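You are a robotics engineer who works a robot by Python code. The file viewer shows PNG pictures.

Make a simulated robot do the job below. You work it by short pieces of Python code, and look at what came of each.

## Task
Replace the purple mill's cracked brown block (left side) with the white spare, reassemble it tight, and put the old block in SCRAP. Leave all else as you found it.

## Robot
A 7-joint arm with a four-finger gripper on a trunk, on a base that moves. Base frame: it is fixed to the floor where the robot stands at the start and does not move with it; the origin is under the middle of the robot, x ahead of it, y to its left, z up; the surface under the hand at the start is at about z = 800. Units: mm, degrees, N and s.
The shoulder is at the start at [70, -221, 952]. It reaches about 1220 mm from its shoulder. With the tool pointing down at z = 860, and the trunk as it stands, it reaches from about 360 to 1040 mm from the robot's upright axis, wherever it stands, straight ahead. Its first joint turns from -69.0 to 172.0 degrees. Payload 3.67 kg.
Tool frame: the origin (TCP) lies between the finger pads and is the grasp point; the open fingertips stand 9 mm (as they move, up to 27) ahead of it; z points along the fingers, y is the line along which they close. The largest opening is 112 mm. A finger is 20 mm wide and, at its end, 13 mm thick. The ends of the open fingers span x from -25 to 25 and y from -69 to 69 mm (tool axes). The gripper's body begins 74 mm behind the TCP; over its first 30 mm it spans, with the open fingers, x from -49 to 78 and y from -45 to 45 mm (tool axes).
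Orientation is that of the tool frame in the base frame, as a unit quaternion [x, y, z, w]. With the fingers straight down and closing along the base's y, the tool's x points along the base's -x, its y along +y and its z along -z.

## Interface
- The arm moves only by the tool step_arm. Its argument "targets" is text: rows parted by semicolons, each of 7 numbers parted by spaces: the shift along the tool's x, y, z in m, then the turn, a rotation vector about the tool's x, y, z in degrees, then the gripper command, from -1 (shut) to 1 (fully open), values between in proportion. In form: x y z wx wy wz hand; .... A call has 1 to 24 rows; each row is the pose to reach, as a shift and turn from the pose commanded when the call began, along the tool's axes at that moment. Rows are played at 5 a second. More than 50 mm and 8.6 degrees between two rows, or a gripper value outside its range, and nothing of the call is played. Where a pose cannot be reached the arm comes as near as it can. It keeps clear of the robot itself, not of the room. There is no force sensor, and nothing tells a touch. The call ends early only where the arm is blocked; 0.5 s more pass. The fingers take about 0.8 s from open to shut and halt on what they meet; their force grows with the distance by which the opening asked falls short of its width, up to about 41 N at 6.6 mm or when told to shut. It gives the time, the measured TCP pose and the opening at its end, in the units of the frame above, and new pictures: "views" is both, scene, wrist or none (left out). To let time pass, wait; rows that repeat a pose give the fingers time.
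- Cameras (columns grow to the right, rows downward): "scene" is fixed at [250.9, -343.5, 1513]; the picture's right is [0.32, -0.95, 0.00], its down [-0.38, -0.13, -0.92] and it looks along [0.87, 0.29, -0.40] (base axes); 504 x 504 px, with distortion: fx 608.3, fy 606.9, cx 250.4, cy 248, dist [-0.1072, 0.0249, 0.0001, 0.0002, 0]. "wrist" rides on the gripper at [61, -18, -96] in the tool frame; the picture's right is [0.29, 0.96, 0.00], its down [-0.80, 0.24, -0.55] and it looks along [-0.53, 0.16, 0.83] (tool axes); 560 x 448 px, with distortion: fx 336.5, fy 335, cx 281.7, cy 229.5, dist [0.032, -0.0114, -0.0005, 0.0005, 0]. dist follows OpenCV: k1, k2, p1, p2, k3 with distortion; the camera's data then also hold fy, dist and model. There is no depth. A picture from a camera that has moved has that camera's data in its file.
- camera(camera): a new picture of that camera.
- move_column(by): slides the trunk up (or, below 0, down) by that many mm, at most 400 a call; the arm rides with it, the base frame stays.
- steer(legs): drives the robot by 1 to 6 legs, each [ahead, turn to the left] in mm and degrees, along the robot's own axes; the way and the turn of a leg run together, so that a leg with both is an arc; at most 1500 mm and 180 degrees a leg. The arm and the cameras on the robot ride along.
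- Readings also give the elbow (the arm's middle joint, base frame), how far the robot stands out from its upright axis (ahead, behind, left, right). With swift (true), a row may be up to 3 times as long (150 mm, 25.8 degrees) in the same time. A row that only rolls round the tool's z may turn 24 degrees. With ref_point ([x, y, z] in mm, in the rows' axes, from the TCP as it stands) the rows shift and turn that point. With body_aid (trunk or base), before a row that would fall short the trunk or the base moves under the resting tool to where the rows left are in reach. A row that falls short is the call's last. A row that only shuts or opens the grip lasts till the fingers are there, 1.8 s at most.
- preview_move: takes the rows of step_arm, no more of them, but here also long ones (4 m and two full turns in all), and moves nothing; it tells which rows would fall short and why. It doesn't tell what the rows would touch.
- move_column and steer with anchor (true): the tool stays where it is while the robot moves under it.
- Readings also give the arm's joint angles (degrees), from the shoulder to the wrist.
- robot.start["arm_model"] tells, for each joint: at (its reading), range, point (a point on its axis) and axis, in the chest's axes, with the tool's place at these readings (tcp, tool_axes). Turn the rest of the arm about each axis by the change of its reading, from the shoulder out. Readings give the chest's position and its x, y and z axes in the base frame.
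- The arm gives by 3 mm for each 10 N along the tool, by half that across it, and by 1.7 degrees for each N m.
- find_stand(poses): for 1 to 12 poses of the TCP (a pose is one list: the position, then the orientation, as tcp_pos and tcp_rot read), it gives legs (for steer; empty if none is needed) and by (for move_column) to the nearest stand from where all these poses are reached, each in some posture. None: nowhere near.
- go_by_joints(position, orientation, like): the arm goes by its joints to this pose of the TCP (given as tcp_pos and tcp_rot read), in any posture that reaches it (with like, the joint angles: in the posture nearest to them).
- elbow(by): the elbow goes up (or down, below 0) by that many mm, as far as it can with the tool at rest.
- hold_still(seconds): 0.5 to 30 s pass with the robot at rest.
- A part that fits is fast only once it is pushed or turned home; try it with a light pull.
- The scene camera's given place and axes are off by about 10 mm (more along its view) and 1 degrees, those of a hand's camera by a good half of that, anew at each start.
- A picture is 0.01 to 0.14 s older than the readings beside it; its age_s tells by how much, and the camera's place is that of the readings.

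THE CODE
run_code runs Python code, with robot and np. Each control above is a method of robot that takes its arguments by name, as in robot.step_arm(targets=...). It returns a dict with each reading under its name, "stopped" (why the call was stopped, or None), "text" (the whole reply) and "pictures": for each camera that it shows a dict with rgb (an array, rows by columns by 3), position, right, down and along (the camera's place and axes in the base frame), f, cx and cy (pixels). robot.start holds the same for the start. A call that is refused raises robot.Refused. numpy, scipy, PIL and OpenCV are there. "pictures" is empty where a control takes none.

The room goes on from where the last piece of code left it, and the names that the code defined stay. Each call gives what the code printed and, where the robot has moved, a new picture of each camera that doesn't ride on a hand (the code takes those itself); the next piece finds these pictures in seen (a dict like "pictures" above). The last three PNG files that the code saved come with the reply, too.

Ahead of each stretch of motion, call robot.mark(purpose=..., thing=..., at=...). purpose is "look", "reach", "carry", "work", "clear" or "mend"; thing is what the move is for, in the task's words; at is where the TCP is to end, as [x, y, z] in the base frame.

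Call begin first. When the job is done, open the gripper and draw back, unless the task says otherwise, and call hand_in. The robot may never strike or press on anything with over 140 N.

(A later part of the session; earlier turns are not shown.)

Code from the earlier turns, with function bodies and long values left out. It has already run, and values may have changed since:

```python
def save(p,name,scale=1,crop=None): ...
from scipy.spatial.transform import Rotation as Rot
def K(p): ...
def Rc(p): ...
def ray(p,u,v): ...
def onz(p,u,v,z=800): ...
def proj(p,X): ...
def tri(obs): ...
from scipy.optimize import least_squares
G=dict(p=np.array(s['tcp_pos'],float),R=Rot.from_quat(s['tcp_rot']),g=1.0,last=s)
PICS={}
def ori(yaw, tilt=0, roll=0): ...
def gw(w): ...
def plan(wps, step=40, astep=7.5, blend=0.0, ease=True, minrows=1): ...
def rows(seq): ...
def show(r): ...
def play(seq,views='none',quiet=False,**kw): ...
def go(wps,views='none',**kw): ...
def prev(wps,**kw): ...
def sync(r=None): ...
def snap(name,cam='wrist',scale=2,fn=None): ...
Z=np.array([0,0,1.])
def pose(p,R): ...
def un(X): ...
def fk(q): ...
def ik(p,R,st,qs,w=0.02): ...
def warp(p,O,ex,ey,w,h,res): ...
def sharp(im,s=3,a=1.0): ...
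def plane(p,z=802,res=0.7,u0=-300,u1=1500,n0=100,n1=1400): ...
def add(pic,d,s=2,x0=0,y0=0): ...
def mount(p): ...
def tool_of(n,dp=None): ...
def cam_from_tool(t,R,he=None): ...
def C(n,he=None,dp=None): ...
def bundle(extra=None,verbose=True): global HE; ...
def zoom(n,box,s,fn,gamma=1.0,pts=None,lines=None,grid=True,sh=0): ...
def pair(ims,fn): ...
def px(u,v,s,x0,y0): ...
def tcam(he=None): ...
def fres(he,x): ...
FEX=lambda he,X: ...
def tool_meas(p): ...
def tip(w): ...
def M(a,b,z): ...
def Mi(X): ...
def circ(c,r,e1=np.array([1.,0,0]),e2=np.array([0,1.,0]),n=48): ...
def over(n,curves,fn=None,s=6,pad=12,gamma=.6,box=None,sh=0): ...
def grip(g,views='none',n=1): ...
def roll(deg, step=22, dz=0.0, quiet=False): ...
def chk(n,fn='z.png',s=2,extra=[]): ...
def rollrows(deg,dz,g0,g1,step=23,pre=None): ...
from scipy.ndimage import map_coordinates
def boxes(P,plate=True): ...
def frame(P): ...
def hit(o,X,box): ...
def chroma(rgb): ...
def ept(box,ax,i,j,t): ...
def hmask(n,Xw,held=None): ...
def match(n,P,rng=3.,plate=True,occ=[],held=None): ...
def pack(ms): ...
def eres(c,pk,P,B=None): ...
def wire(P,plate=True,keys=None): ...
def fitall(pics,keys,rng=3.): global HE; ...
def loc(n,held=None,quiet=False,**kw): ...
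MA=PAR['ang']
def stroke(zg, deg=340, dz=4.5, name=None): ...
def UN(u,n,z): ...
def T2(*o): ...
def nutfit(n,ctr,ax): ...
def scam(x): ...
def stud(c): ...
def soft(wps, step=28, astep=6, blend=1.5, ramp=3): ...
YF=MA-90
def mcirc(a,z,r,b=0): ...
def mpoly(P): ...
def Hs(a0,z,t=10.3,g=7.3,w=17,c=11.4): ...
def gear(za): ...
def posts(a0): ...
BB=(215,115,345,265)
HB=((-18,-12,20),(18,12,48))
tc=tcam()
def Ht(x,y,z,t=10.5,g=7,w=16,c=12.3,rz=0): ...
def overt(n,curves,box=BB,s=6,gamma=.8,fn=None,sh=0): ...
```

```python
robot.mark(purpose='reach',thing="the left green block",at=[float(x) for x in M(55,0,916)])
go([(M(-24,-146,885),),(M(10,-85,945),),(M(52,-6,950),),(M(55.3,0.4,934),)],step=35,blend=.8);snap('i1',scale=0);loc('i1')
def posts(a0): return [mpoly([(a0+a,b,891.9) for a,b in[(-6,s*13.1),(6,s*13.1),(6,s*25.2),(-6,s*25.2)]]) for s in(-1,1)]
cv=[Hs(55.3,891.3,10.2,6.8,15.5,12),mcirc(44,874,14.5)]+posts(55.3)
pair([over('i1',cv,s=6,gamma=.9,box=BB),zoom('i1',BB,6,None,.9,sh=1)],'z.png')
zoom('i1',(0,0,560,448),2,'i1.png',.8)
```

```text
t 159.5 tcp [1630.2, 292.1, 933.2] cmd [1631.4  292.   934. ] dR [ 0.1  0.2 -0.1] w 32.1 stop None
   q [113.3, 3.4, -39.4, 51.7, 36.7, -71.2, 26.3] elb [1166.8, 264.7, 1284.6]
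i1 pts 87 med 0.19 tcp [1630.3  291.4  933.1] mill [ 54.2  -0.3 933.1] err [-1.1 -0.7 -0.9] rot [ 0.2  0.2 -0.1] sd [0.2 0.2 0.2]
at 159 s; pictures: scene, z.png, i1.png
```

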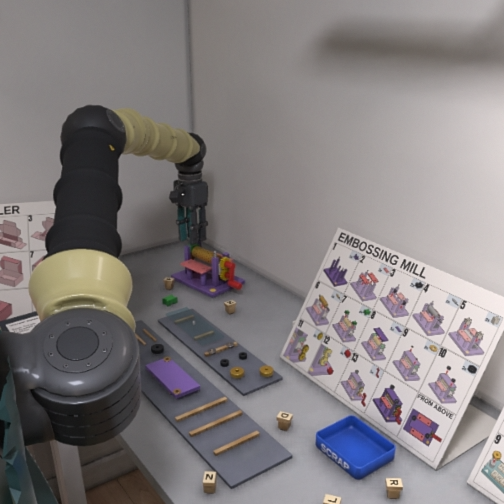

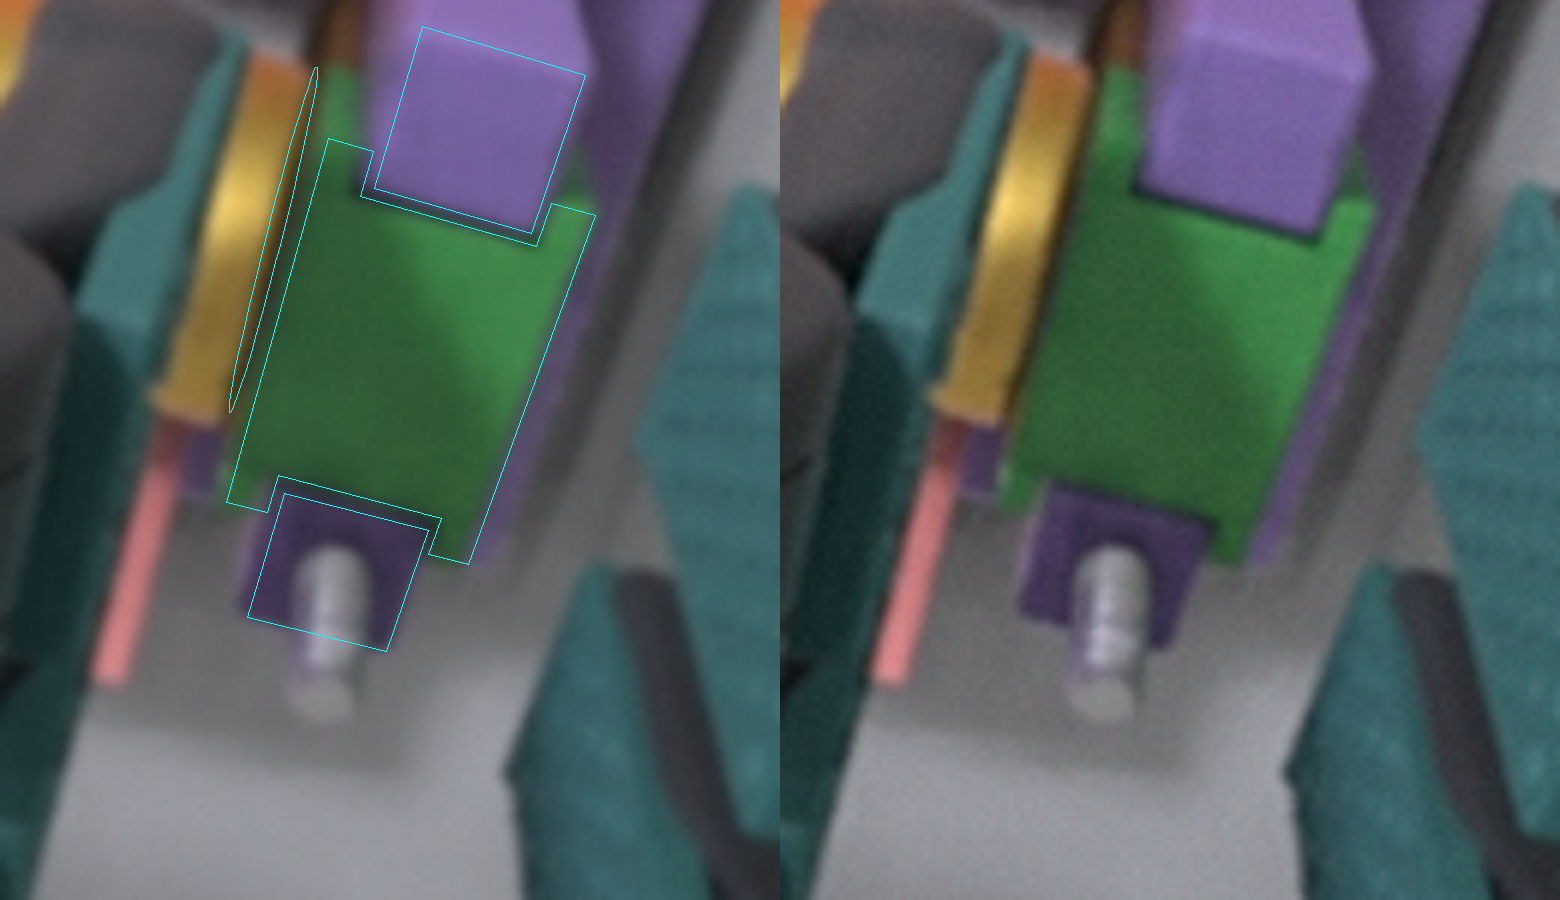

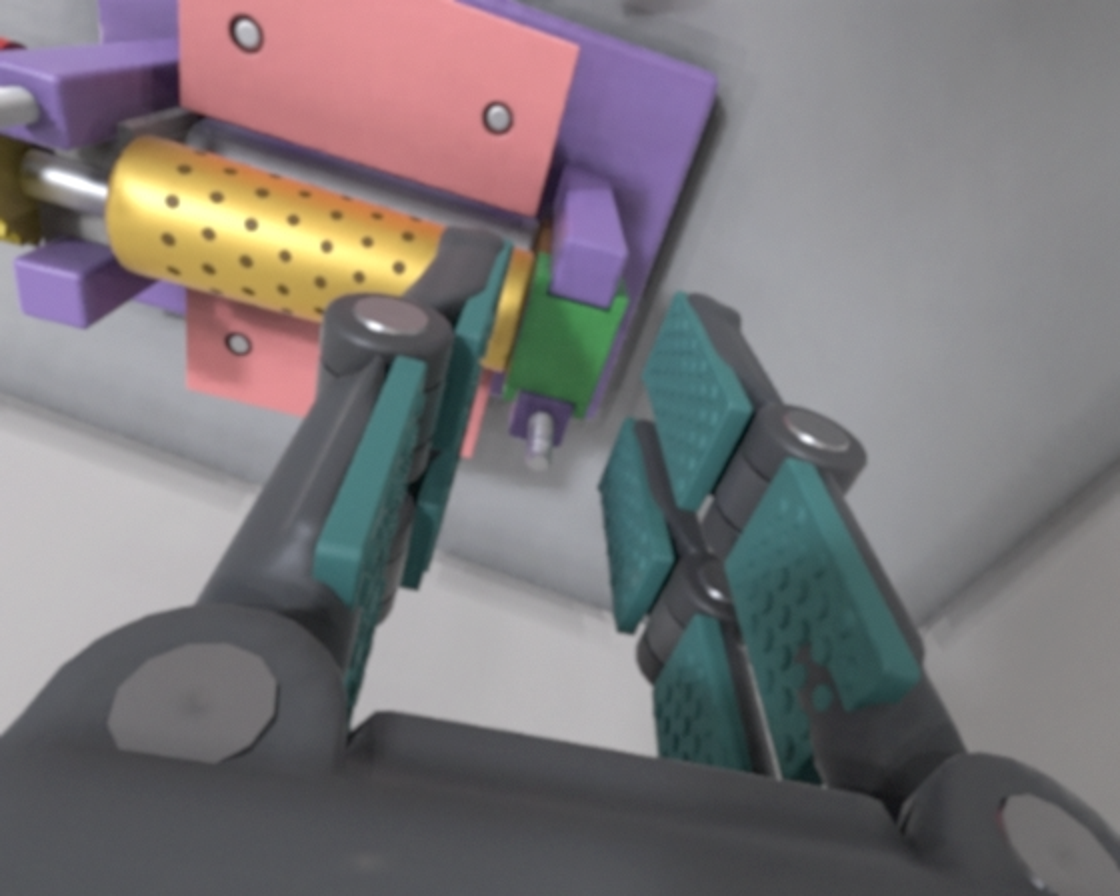

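```python
go([(M(55.9,0.6,915.6),ori(YF),gw(26))],step=10);snap('i2',scale=0);loc('i2')
grip(-1);snap('i3',scale=0);loc('i3');GL_GRIP=dict(p=G['p'].copy(),R=G['R'])
robot.mark(purpose='carry',thing="the left green block",at=[float(x) for x in M(-25,-95,840)])
go([(G['p']+14*Z,)],step=4);snap('i4',scale=0);loc('i4',held=HB)
pair([zoom(n,BB,4,None,.8) for n in('i2','i3','i4')],'z.png')
```

```text
t 160.3 tcp [1631.2, 292.6, 917.4] cmd [1631.9  292.5  915.6] dR [ 0.1  0.2 -0.1] w 26.5 stop None
   q [112.2, 3.8, -38.9, 51.1, 36.8, -70.5, 26.5] elb [1169.8, 262.5, 1271.3]
i2 pts 83 med 0.23 tcp [1632.1  292.4  917.2] mill [ 55.9   0.8 917.2] err [ 0.2 -0.1  1.6] rot [ 0.2  0.2 -0. ] sd [0.2 0.2 0.2]
t 161.1 tcp [1631.4, 292.1, 917.4] cmd [1631.9  292.5  915.6] dR [ 0.2  0.2 -0.1] w 20.7 stop None
   q [112.1, 3.8, -39.0, 51.1, 36.7, -70.6, 26.5] elb [1169.8, 262.5, 1271.3]
i3 pts 83 med 0.32 tcp [1632.5  291.9  917.3] mill [ 55.7   1.4 917.3] err [ 0.6 -0.6  1.7] rot [0.2 0.3 0.2] sd [0.2 0.2 0.2]
t 162.6 tcp [1631.1, 292.1, 929.9] cmd [1631.9  292.5  929.6] dR [ 0.2  0.2 -0.1] w 20.7 stop None
   q [112.6, 3.2, -40.3, 51.4, 37.9, -71.5, 26.0] elb [1167.0, 266.6, 1278.4]
i4 pts 87 med 0.33 tcp [1631.8  291.8  929.2] mill [ 55.3   0.8 929.2] err [-0.1 -0.7 -0.4] rot [0.2 0.4 0.2] sd [0.3 0.2 0.3]
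at 163 s; pictures: scene, z.png
```

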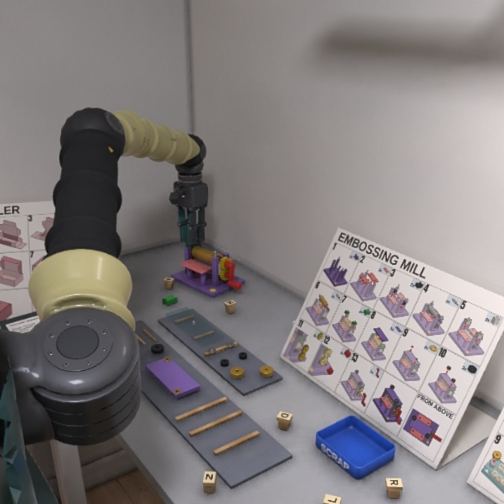

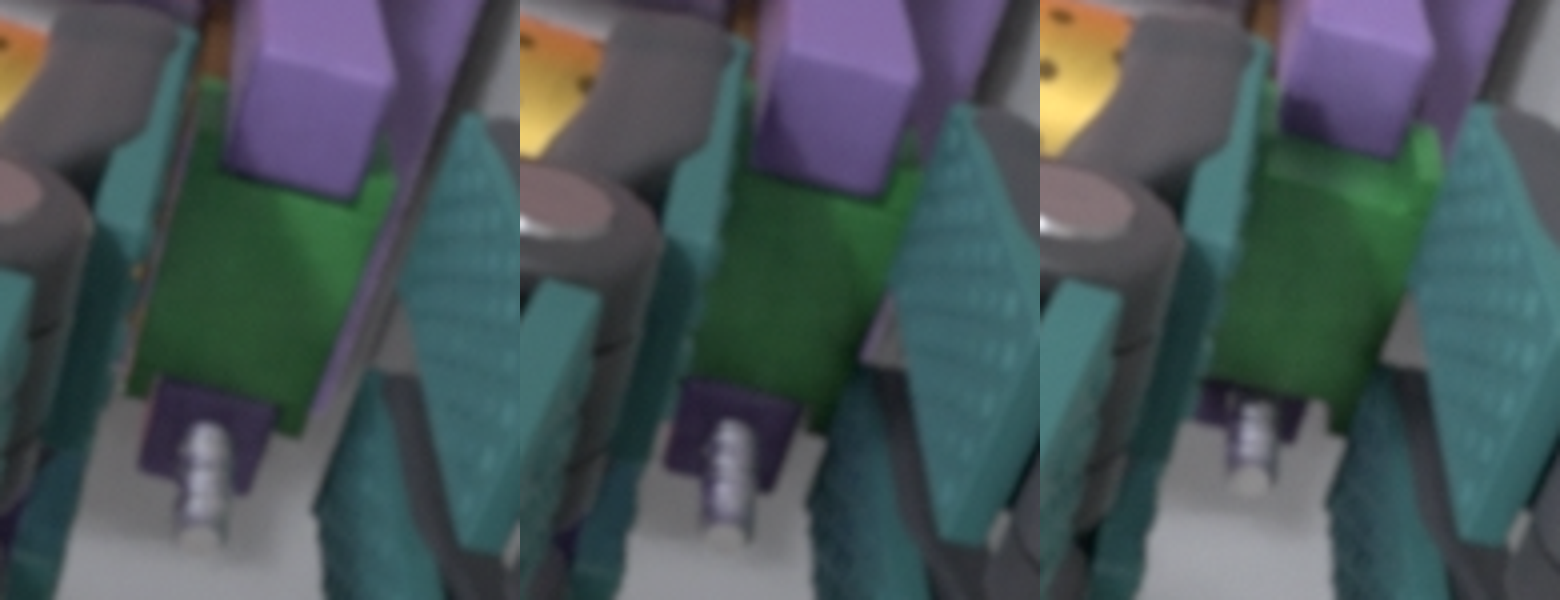

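```python
go([(M(55.7,0.,944),),(M(30,-28,952),)],step=14,blend=.6);snap('i5',scale=0);loc('i5',held=HB)
zoom('i5',(0,0,560,448),2,'i5.png',.8)
play(soft([(M(-22,-90,935),),(M(-25,-95,885),),(M(-25,-95,840.3),)],step=28,blend=.8,ramp=2));snap('i6',scale=0)
robot.mark(purpose='clear',thing="the left green block",at=[float(x) for x in M(-25,-95,840)])
grip(gw(32));snap('i7',scale=0);GL_PARK=dict(p=G['p'].copy(),R=G['R']);print(tool_of('i6')[0],tool_of('i7')[0])
pair([zoom(n,BB,5,None,.8) for n in('i6','i7')],'z2.png');zoom('i7',(0,0,560,448),2,'i7.png',.8)
```

```text
t 164.0 tcp [1594.2, 282.7, 951.5] cmd [1594.8  281.6  952. ] dR [-0.1  0.2 -0.1] w 20.7 stop None
   q [118.1, 0.3, -39.8, 61.5, 37.4, -68.4, 23.2] elb [1137.2, 279.1, 1326.0]
i5 pts 130 med 0.17 tcp [1594.8  282.9  951.3] mill [ 31.2 -28.6 951.3] err [-0.   1.3 -0.7] rot [-0.1  0.1  0.2] sd [0.2 0.2 0.2]
t 166.2 tcp [1510.5, 261.3, 841.0] cmd [1510.6  261.3  840.3] dR [ 0.2  0.2 -0.1] w 20.7 stop None
   q [119.2, -3.4, -35.6, 80.9, 42.0, -52.9, 15.5] elb [1114.3, 308.1, 1334.2]
t 166.7 tcp [1510.3, 259.6, 839.4] cmd [1510.6  261.3  840.3] dR [-0.1  0.2 -0.1] w 31.5 stop None
   q [119.3, -3.4, -35.6, 81.0, 42.0, -52.8, 15.5] elb [1113.6, 304.1, 1334.2]
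[1510.3  261.4  840.8] [1510.2  259.5  839.8]
at 167 s; pictures: scene, i5.png, z2.png, i7.png
```

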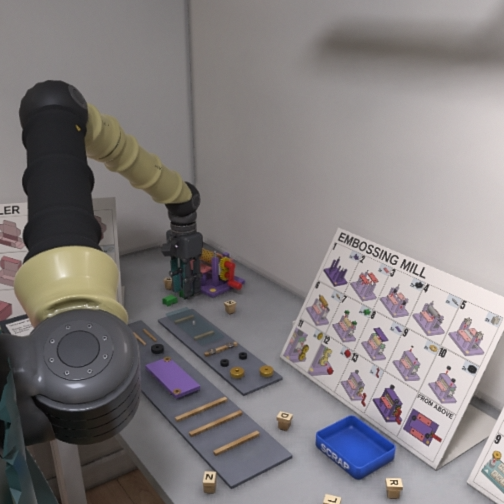

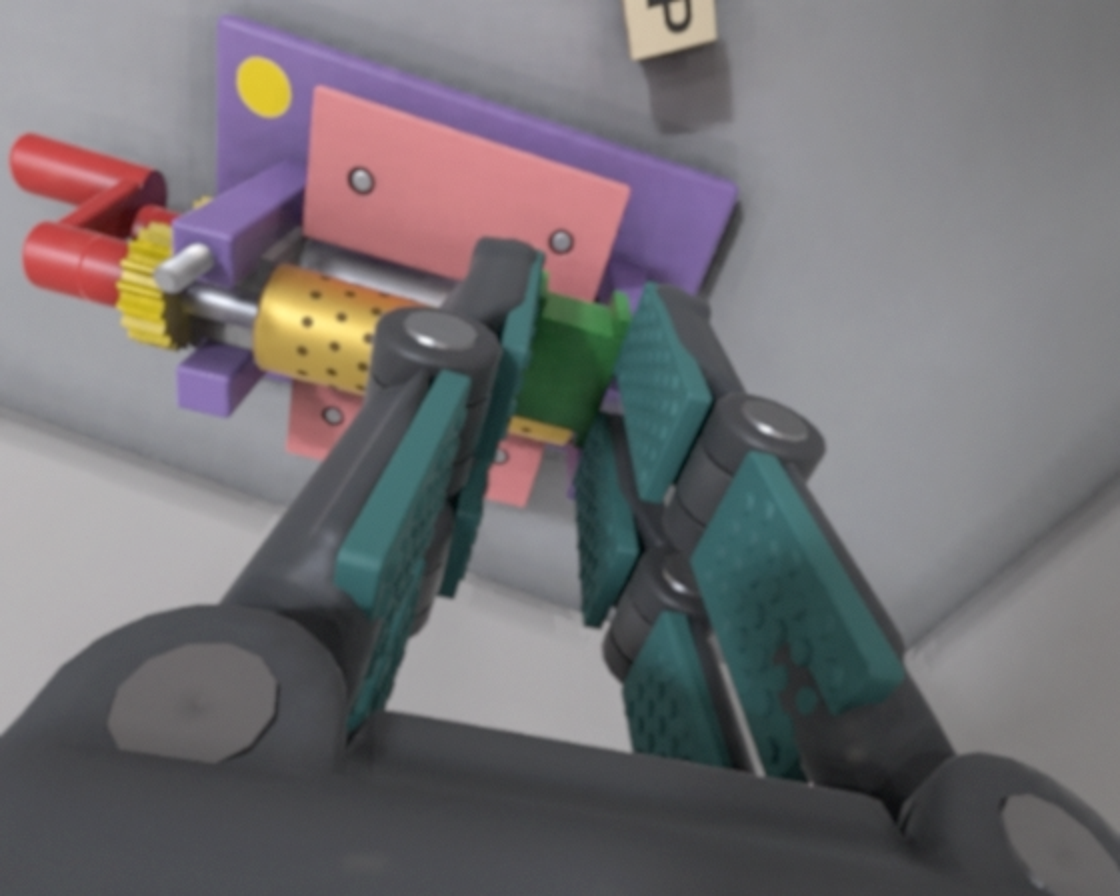

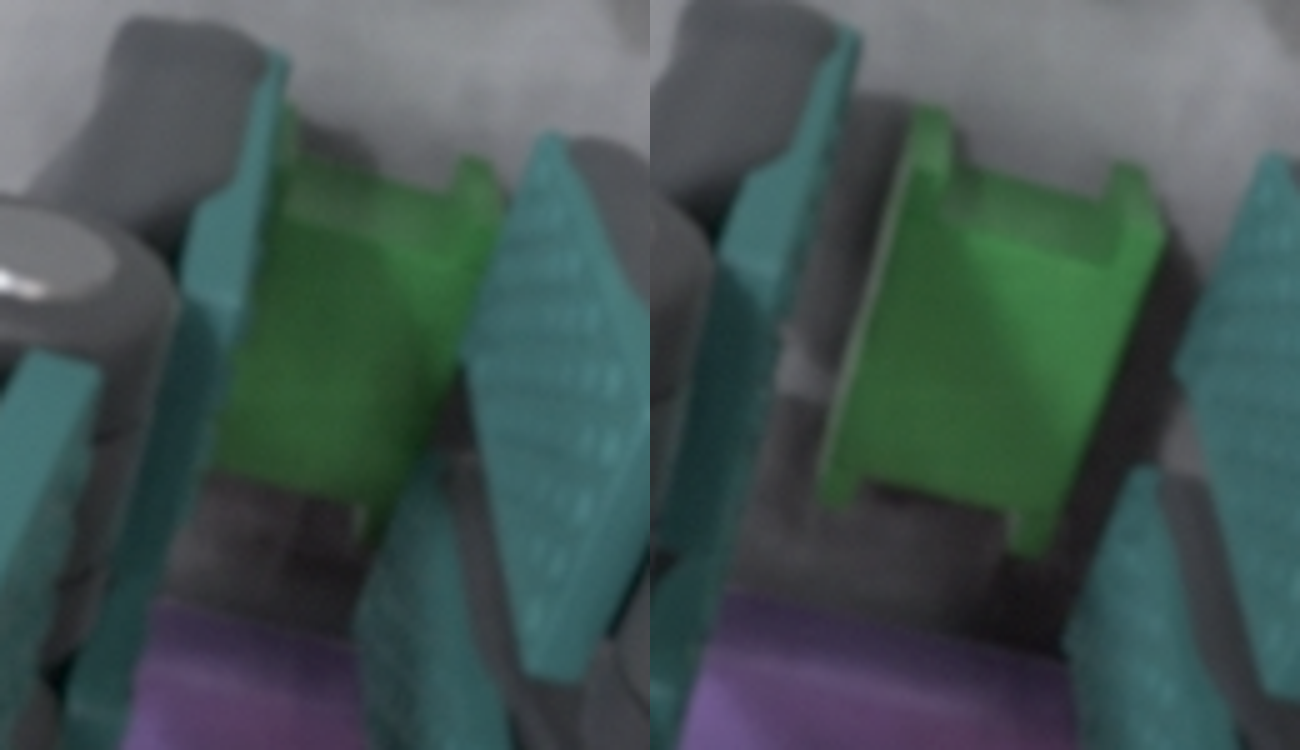

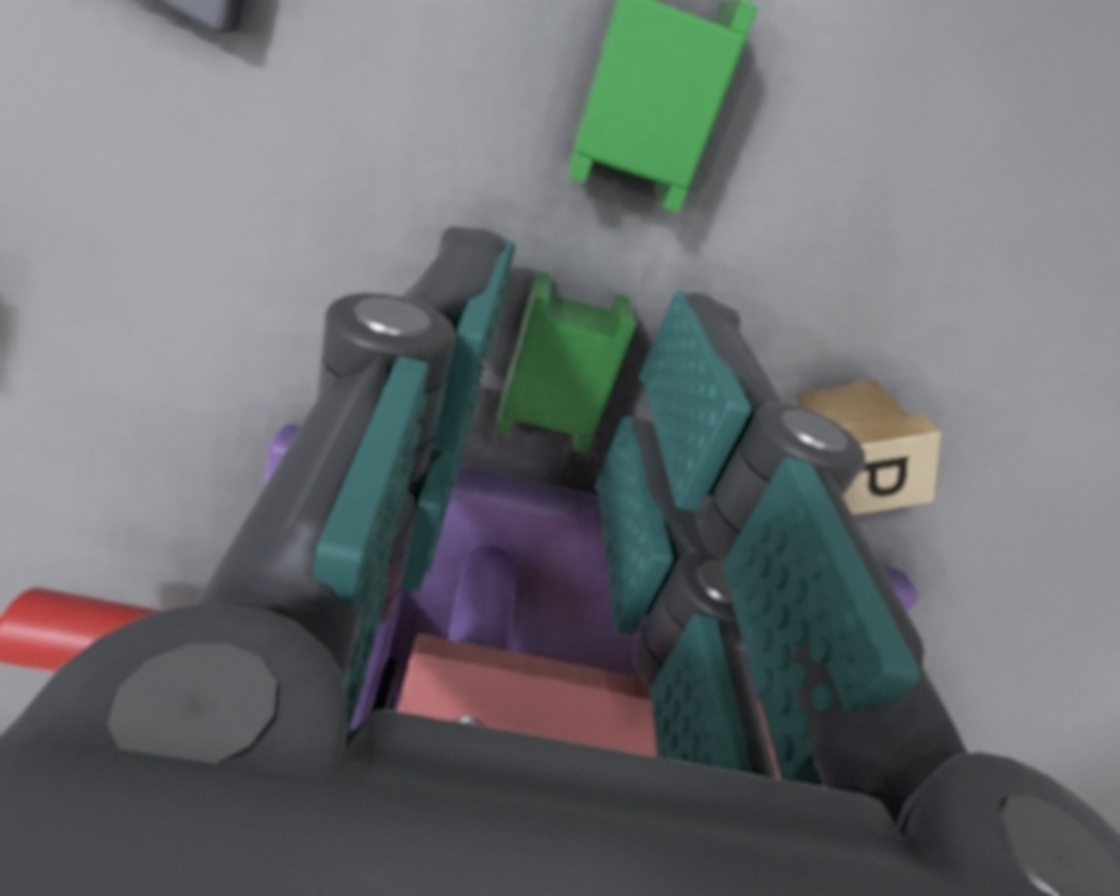

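```python
ZA=875.3
def unit(za=ZA,b=0,th=0,Lc=42,a0=0):
    hb=b+Lc*np.sin(np.radians(th));hz=za-Lc*np.cos(np.radians(th))
    return [mcirc(a0+a,za,r,b) for a,r in[(44,15.3),(-44,15.3),(65,4.5),(-67,17.3),(-75.5,17.3),(-76,8.5),(-102,8.5)]]+[mcirc(a0+a,hz,7,hb) for a in(-96,-132)]
pair([over('i5',unit(),s=6,gamma=.9,box=(0,55,150,215)),over('h6',unit(),s=7,gamma=.9,box=(135,75,255,195))],'z.png')
pair([over('b1',unit(),s=7,gamma=.9,box=(180,25,300,150)),over('a3',unit(),s=9,gamma=.8,box=(245,155,345,265))],'z2.png')
pair([zoom('i7',(195,305,275,375),8,None,.9),zoom('g1',(185,150,235,190),10,None,.9),zoom('c2',(330,130,380,170),5,None,.9),zoom('i5',(145,185,190,225),10,None,.9)],'z3.png')
```

```text
at 167 s; pictures: z.png, z2.png, z3.png
```

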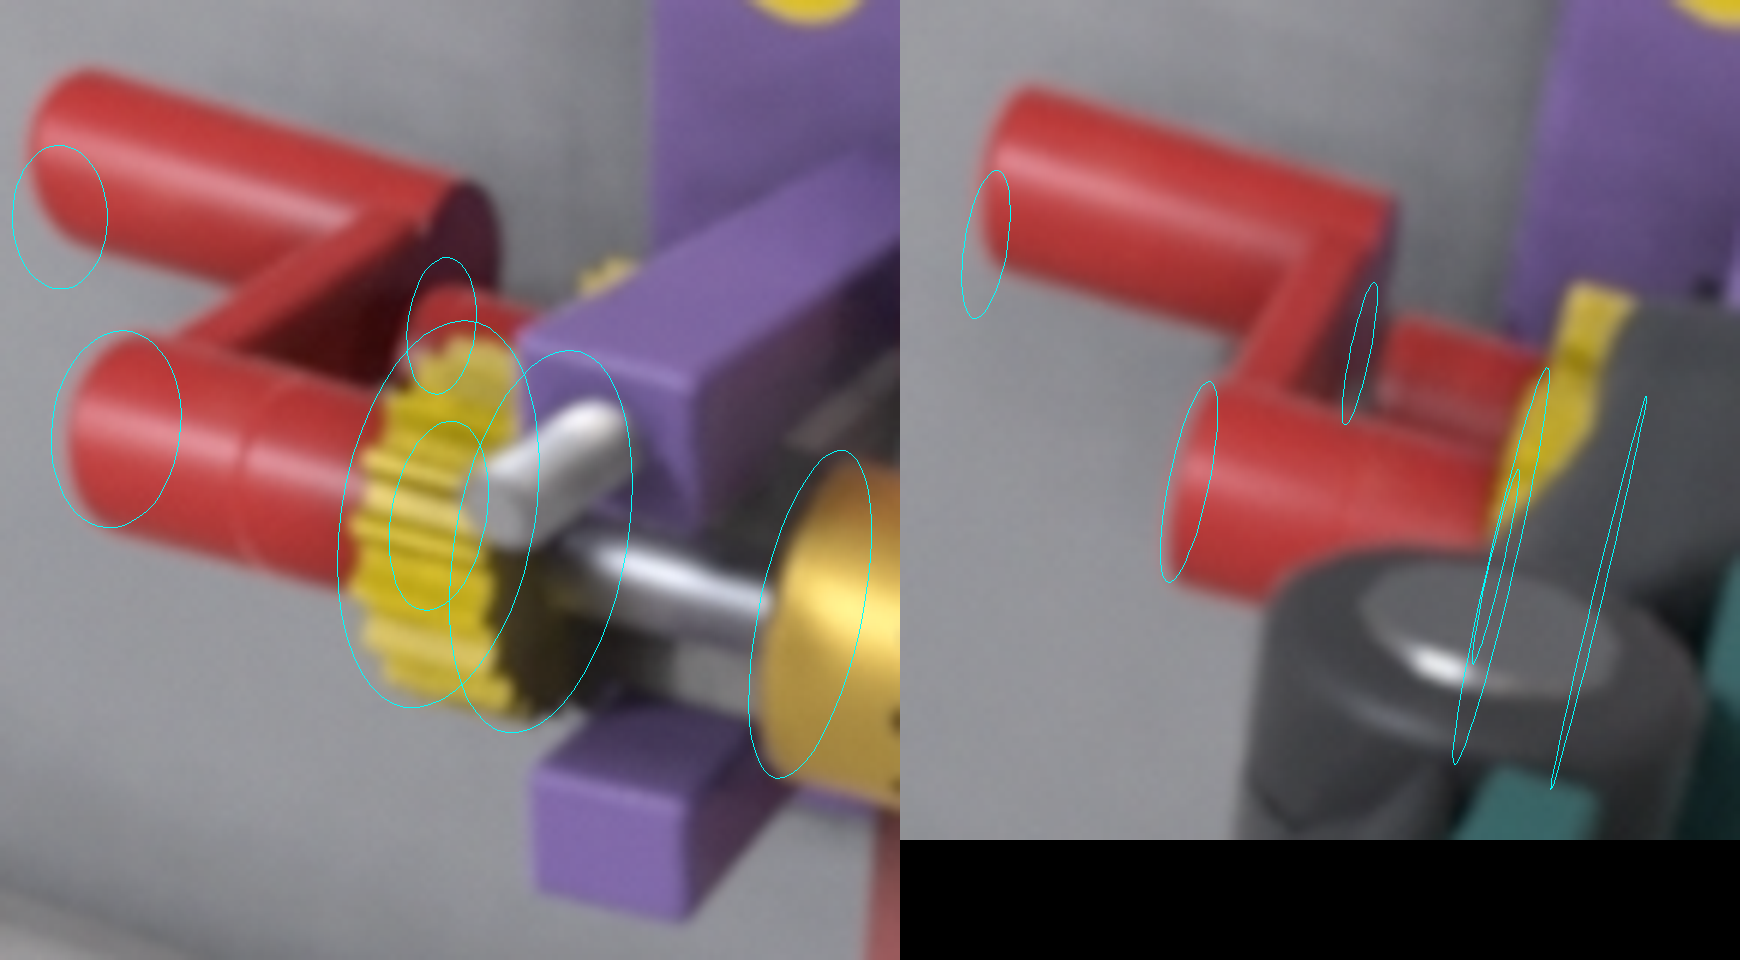

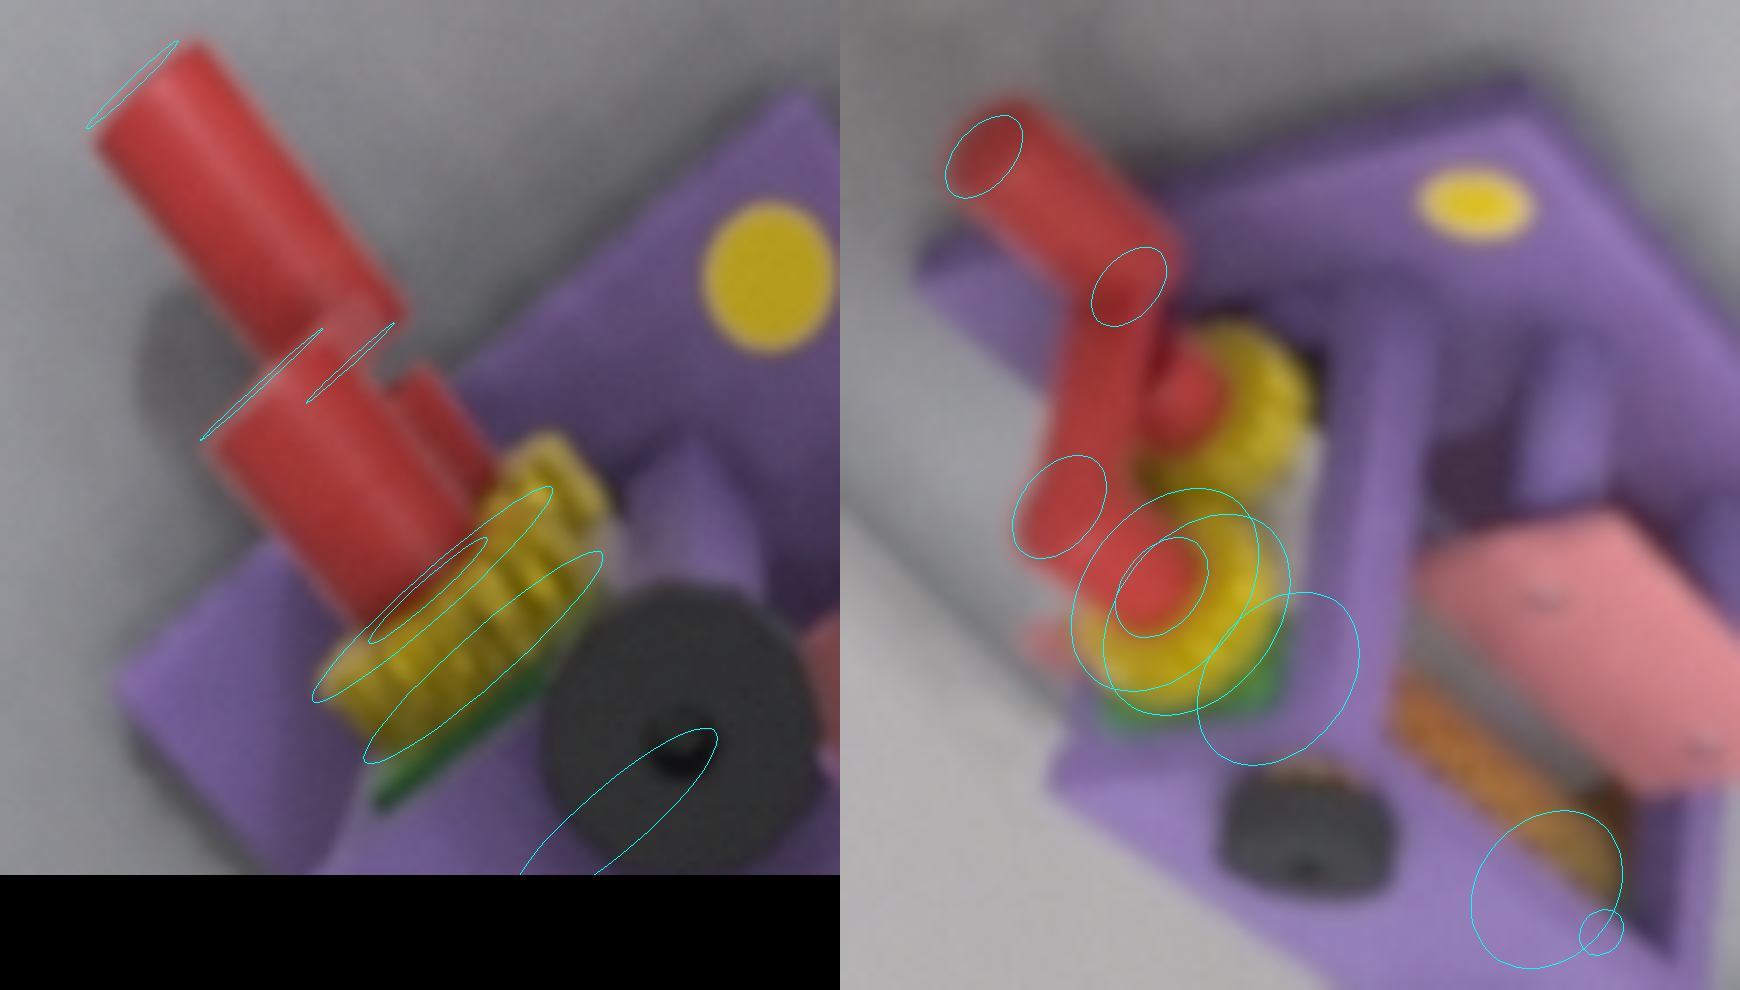

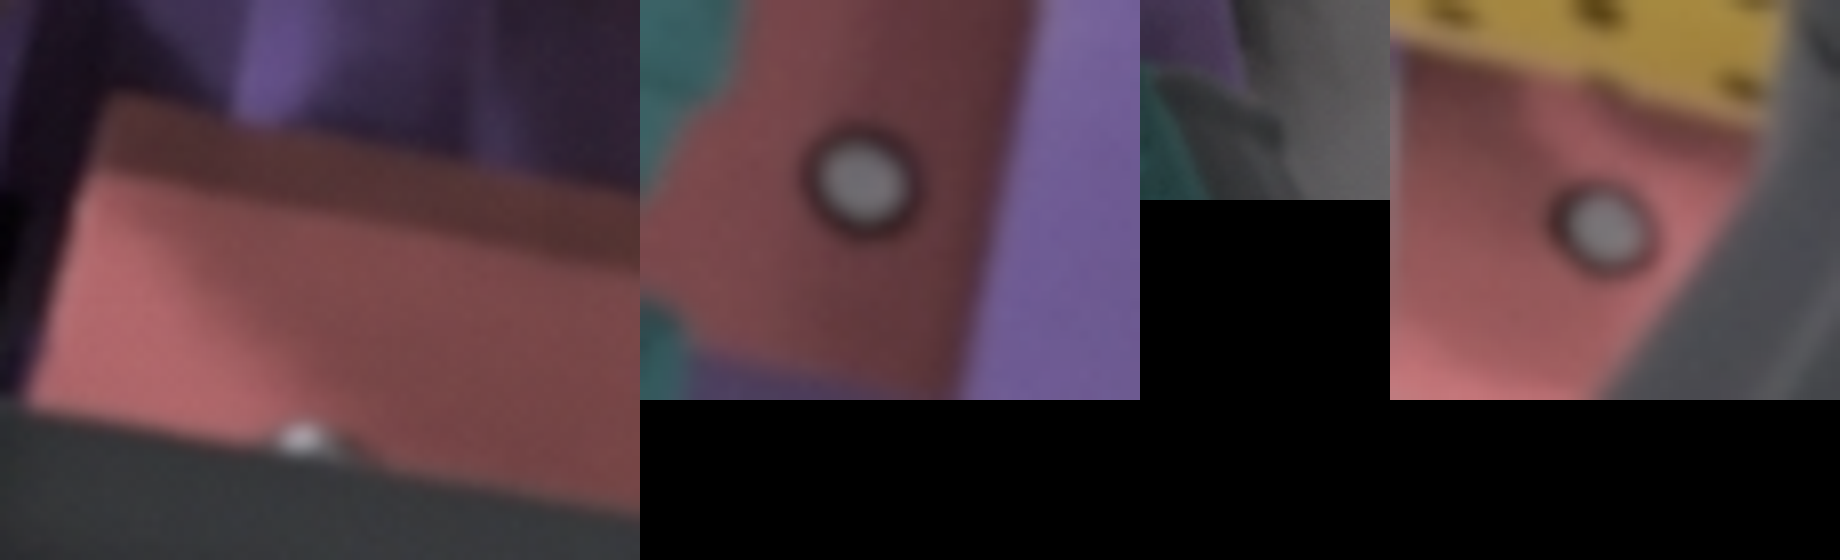

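```python
def unit(za=ZA,b=0,th=0,Lc=45,a0=0):
    hb=b+Lc*np.sin(np.radians(th));hz=za-Lc*np.cos(np.radians(th))
    return [mcirc(a0+a,za,r,b) for a,r in[(44,15),(-44,15),(65,4.5),(-66.5,17),(-75,17),(-76,8.3),(-100.5,8.3)]]+[mcirc(a0+a,hz,8,hb) for a in(-94.5,-130.5)]
def redmask(n):
    f=np.asarray(PICS[n]['rgb']).astype('float32');return (f[...,0]-1.0*f[...,1])/(f[...,0]+f[...,1]+20)
def cylsil(c,A,Bp,r):
    # silhouette sample points and outward normals of a cylinder side
    d=(Bp-A)/np.linalg.norm(Bp-A);v=c['position']-A;v-=d*(v@d);D=np.linalg.norm(v);e1=v/D;e2=np.cross(d,e1);ca=r/D;sa=np.sqrt(1-ca*ca)
    t=np.linspace(0,1,8)[:,None];return [A+t*(Bp-A)+r*(ca*e1+s_*sa*e2) for s_ in(-1,1)]
def handle_edges(n,hb,hz,r=8,a=(-112,-127)):
    c=C(n);m=redmask(n);out=[]
    S=cylsil(c,M(a[0],hb,hz),M(a[1],hb,hz),r);U=[proj(c,q) for q in S]
    for k in(0,1):
        nr=U[k]-U[1-k];nr/=np.linalg.norm(nr,axis=1)[:,None];ss=np.arange(-9,9.1,.25);P=U[k][:,None]+ss[None,:,None]*nr[:,None]
        pr=map_coordinates(m,[P[...,1],P[...,0]],order=1,mode='nearest').mean(0);g=pr[:-6]-pr[6:];i=np.argmax(g);w=np.clip(g-.6*g[i],0,None);w[np.abs(np.arange(len(g))-i)>8]=0
        out.append((U[k]+(w@ss[3:-3])/w.sum()*nr,nr))
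    return out
def fit_handle(pics,hb,hz,fixL=None,b0=0,za=ZA):
    E={n:handle_edges(n,hb,hz) for n in pics}
    def f(x):
        r=[]
        for n in pics:
            c=C(n);U=[proj(c,q) for q in cylsil(c,M(-112,x[0],x[1]),M(-127,x[0],x[1]),x[2])]
            r+=[((U[k]-E[n][k][0])*E[n][k][1]).sum(1).mean() for k in(0,1)]
        if fixL: r.append(3*(np.hypot(x[0]-b0,x[1]-za)-fixL))
        return r
    r=least_squares(f,[hb,hz,8]);return r.x,r.fun,np.degrees(np.arctan2(r.x[0]-b0,za-r.x[1]))
print(fit_handle(['b1','a3','a4'],0,830));print(fit_handle(['i5','h6'],-5,830,45));print(fit_handle(['h1'],-3,830,45))
pair([over('i5',unit(th=-6),s=6,gamma=.9,box=(0,55,150,215)),over('h6',unit(th=-6),s=7,gamma=.9,box=(135,75,255,195))],'z.png')
```

```text
(array([ -0.4, 831. ,   8.4]), array([ 0.1,  0.1, -0.1, -0.2, -0.2, -0. ]), np.float64(-0.46073939707892086))
(array([ -6.1, 830.7,   8.3]), array([-0.3,  0.4,  0.3, -0.4,  0. ]), np.float64(-7.826928883537269))
(array([ -6.2, 830.7,   8.3]), array([ 0., -0.,  0.]), np.float64(-7.879637099318217))
at 167 s; pictures: z.png
```

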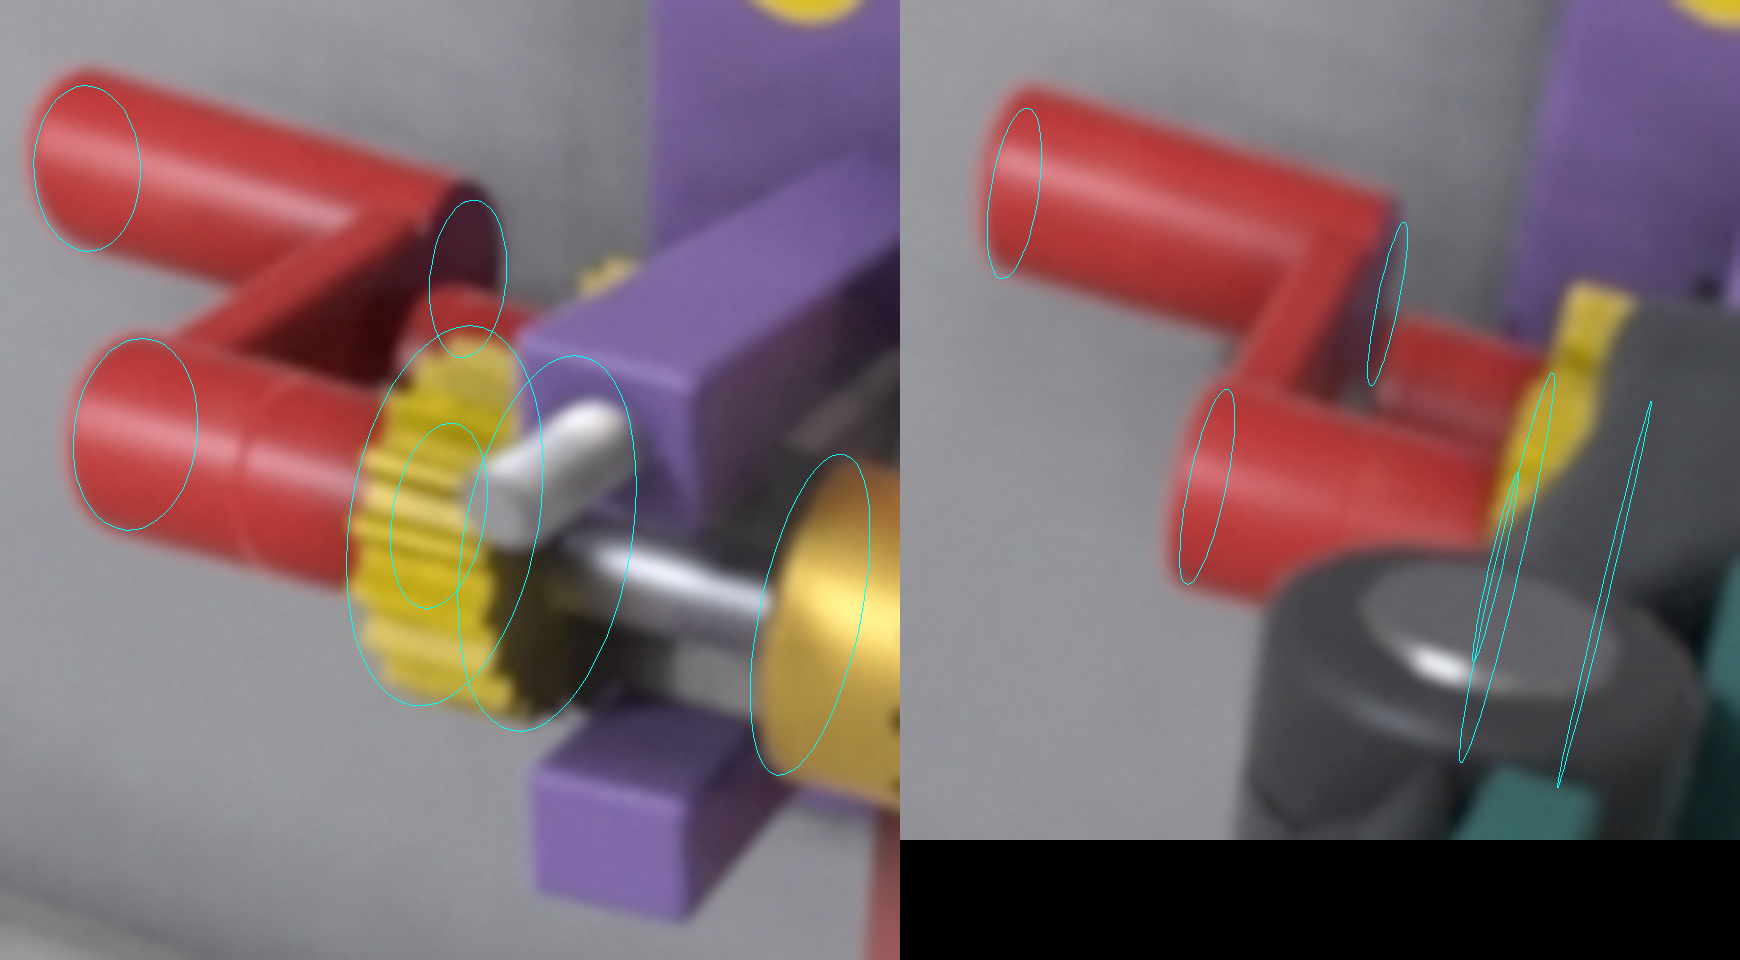

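```python
PICS['s4']=robot.camera(camera='scene')['pictures']['scene']
pair([zoom(n,(195,240,255,305),12,None,.8) for n in('s0','s4')],'z.png')
pair([over('f1',unit(th=0),s=7,gamma=.9,box=(300,20,410,135)),over('i7',unit(th=-8),s=7,gamma=.9,box=(0,270,110,370))],'z2.png')
```

```text
at 167 s; pictures: z.png, z2.png
```

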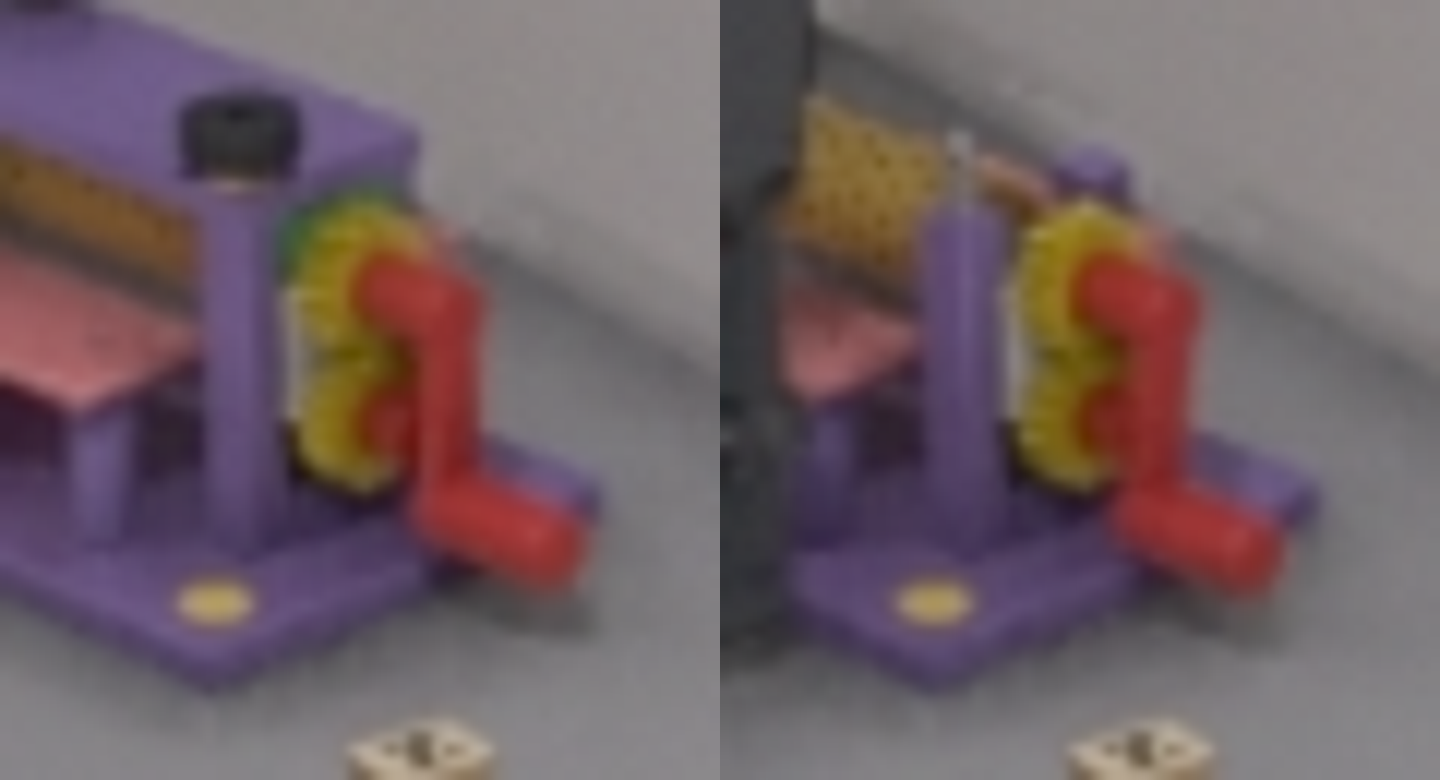

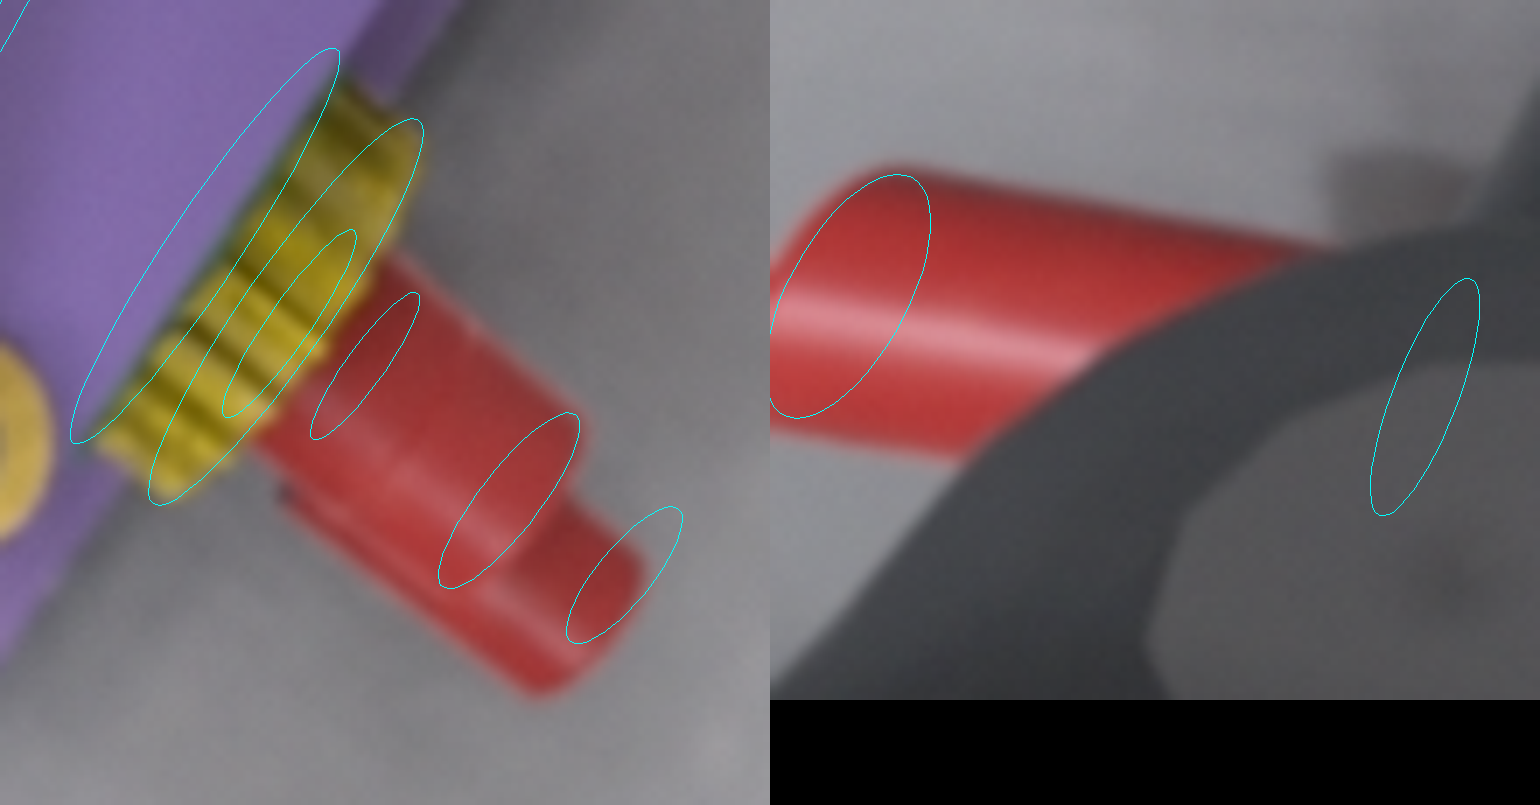

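```python
YL=MA-180
robot.mark(purpose='reach',thing="the upper roller with its gear and crank",at=[float(x) for x in M(-10,0,898)])
go([(M(-25,-96,885),ori(YF-3)),(M(-20,-75,945),ori(YF-35),gw(40)),(M(-10,-5,950),ori(YL+8),gw(46)),(M(-10,0,932),ori(YL))],step=35,astep=8,blend=.8)
snap('j1',scale=0);loc('j1');zoom('j1',(0,0,560,448),2,'j1.png',.8)
over('j1',unit(th=-8)+posts(55.2)+[Hs(55.2,875.5,10.2,6.8,15.5,12)],'z.png',s=5,gamma=.8,box=(220,0,420,160))
```

```text
t 169.9 tcp [1601.8, 234.7, 932.2] cmd [1602.6  233.4  932. ] dR [ 0.2 -0.1 -0.1] w 45.4 stop None
   q [111.6, -2.8, -55.0, 63.1, 53.8, -72.9, 103.0] elb [1145.0, 311.2, 1275.3]
j1 pts 48 med 0.12 tcp [1602.6  234.2  932.1] mill [ -9.3  -0.4 932.1] err [-0.   0.8  0.1] rot [-0.1  0.  -0.1] sd [0.2 0.2 0.2]
at 170 s; pictures: scene, j1.png, z.png
```

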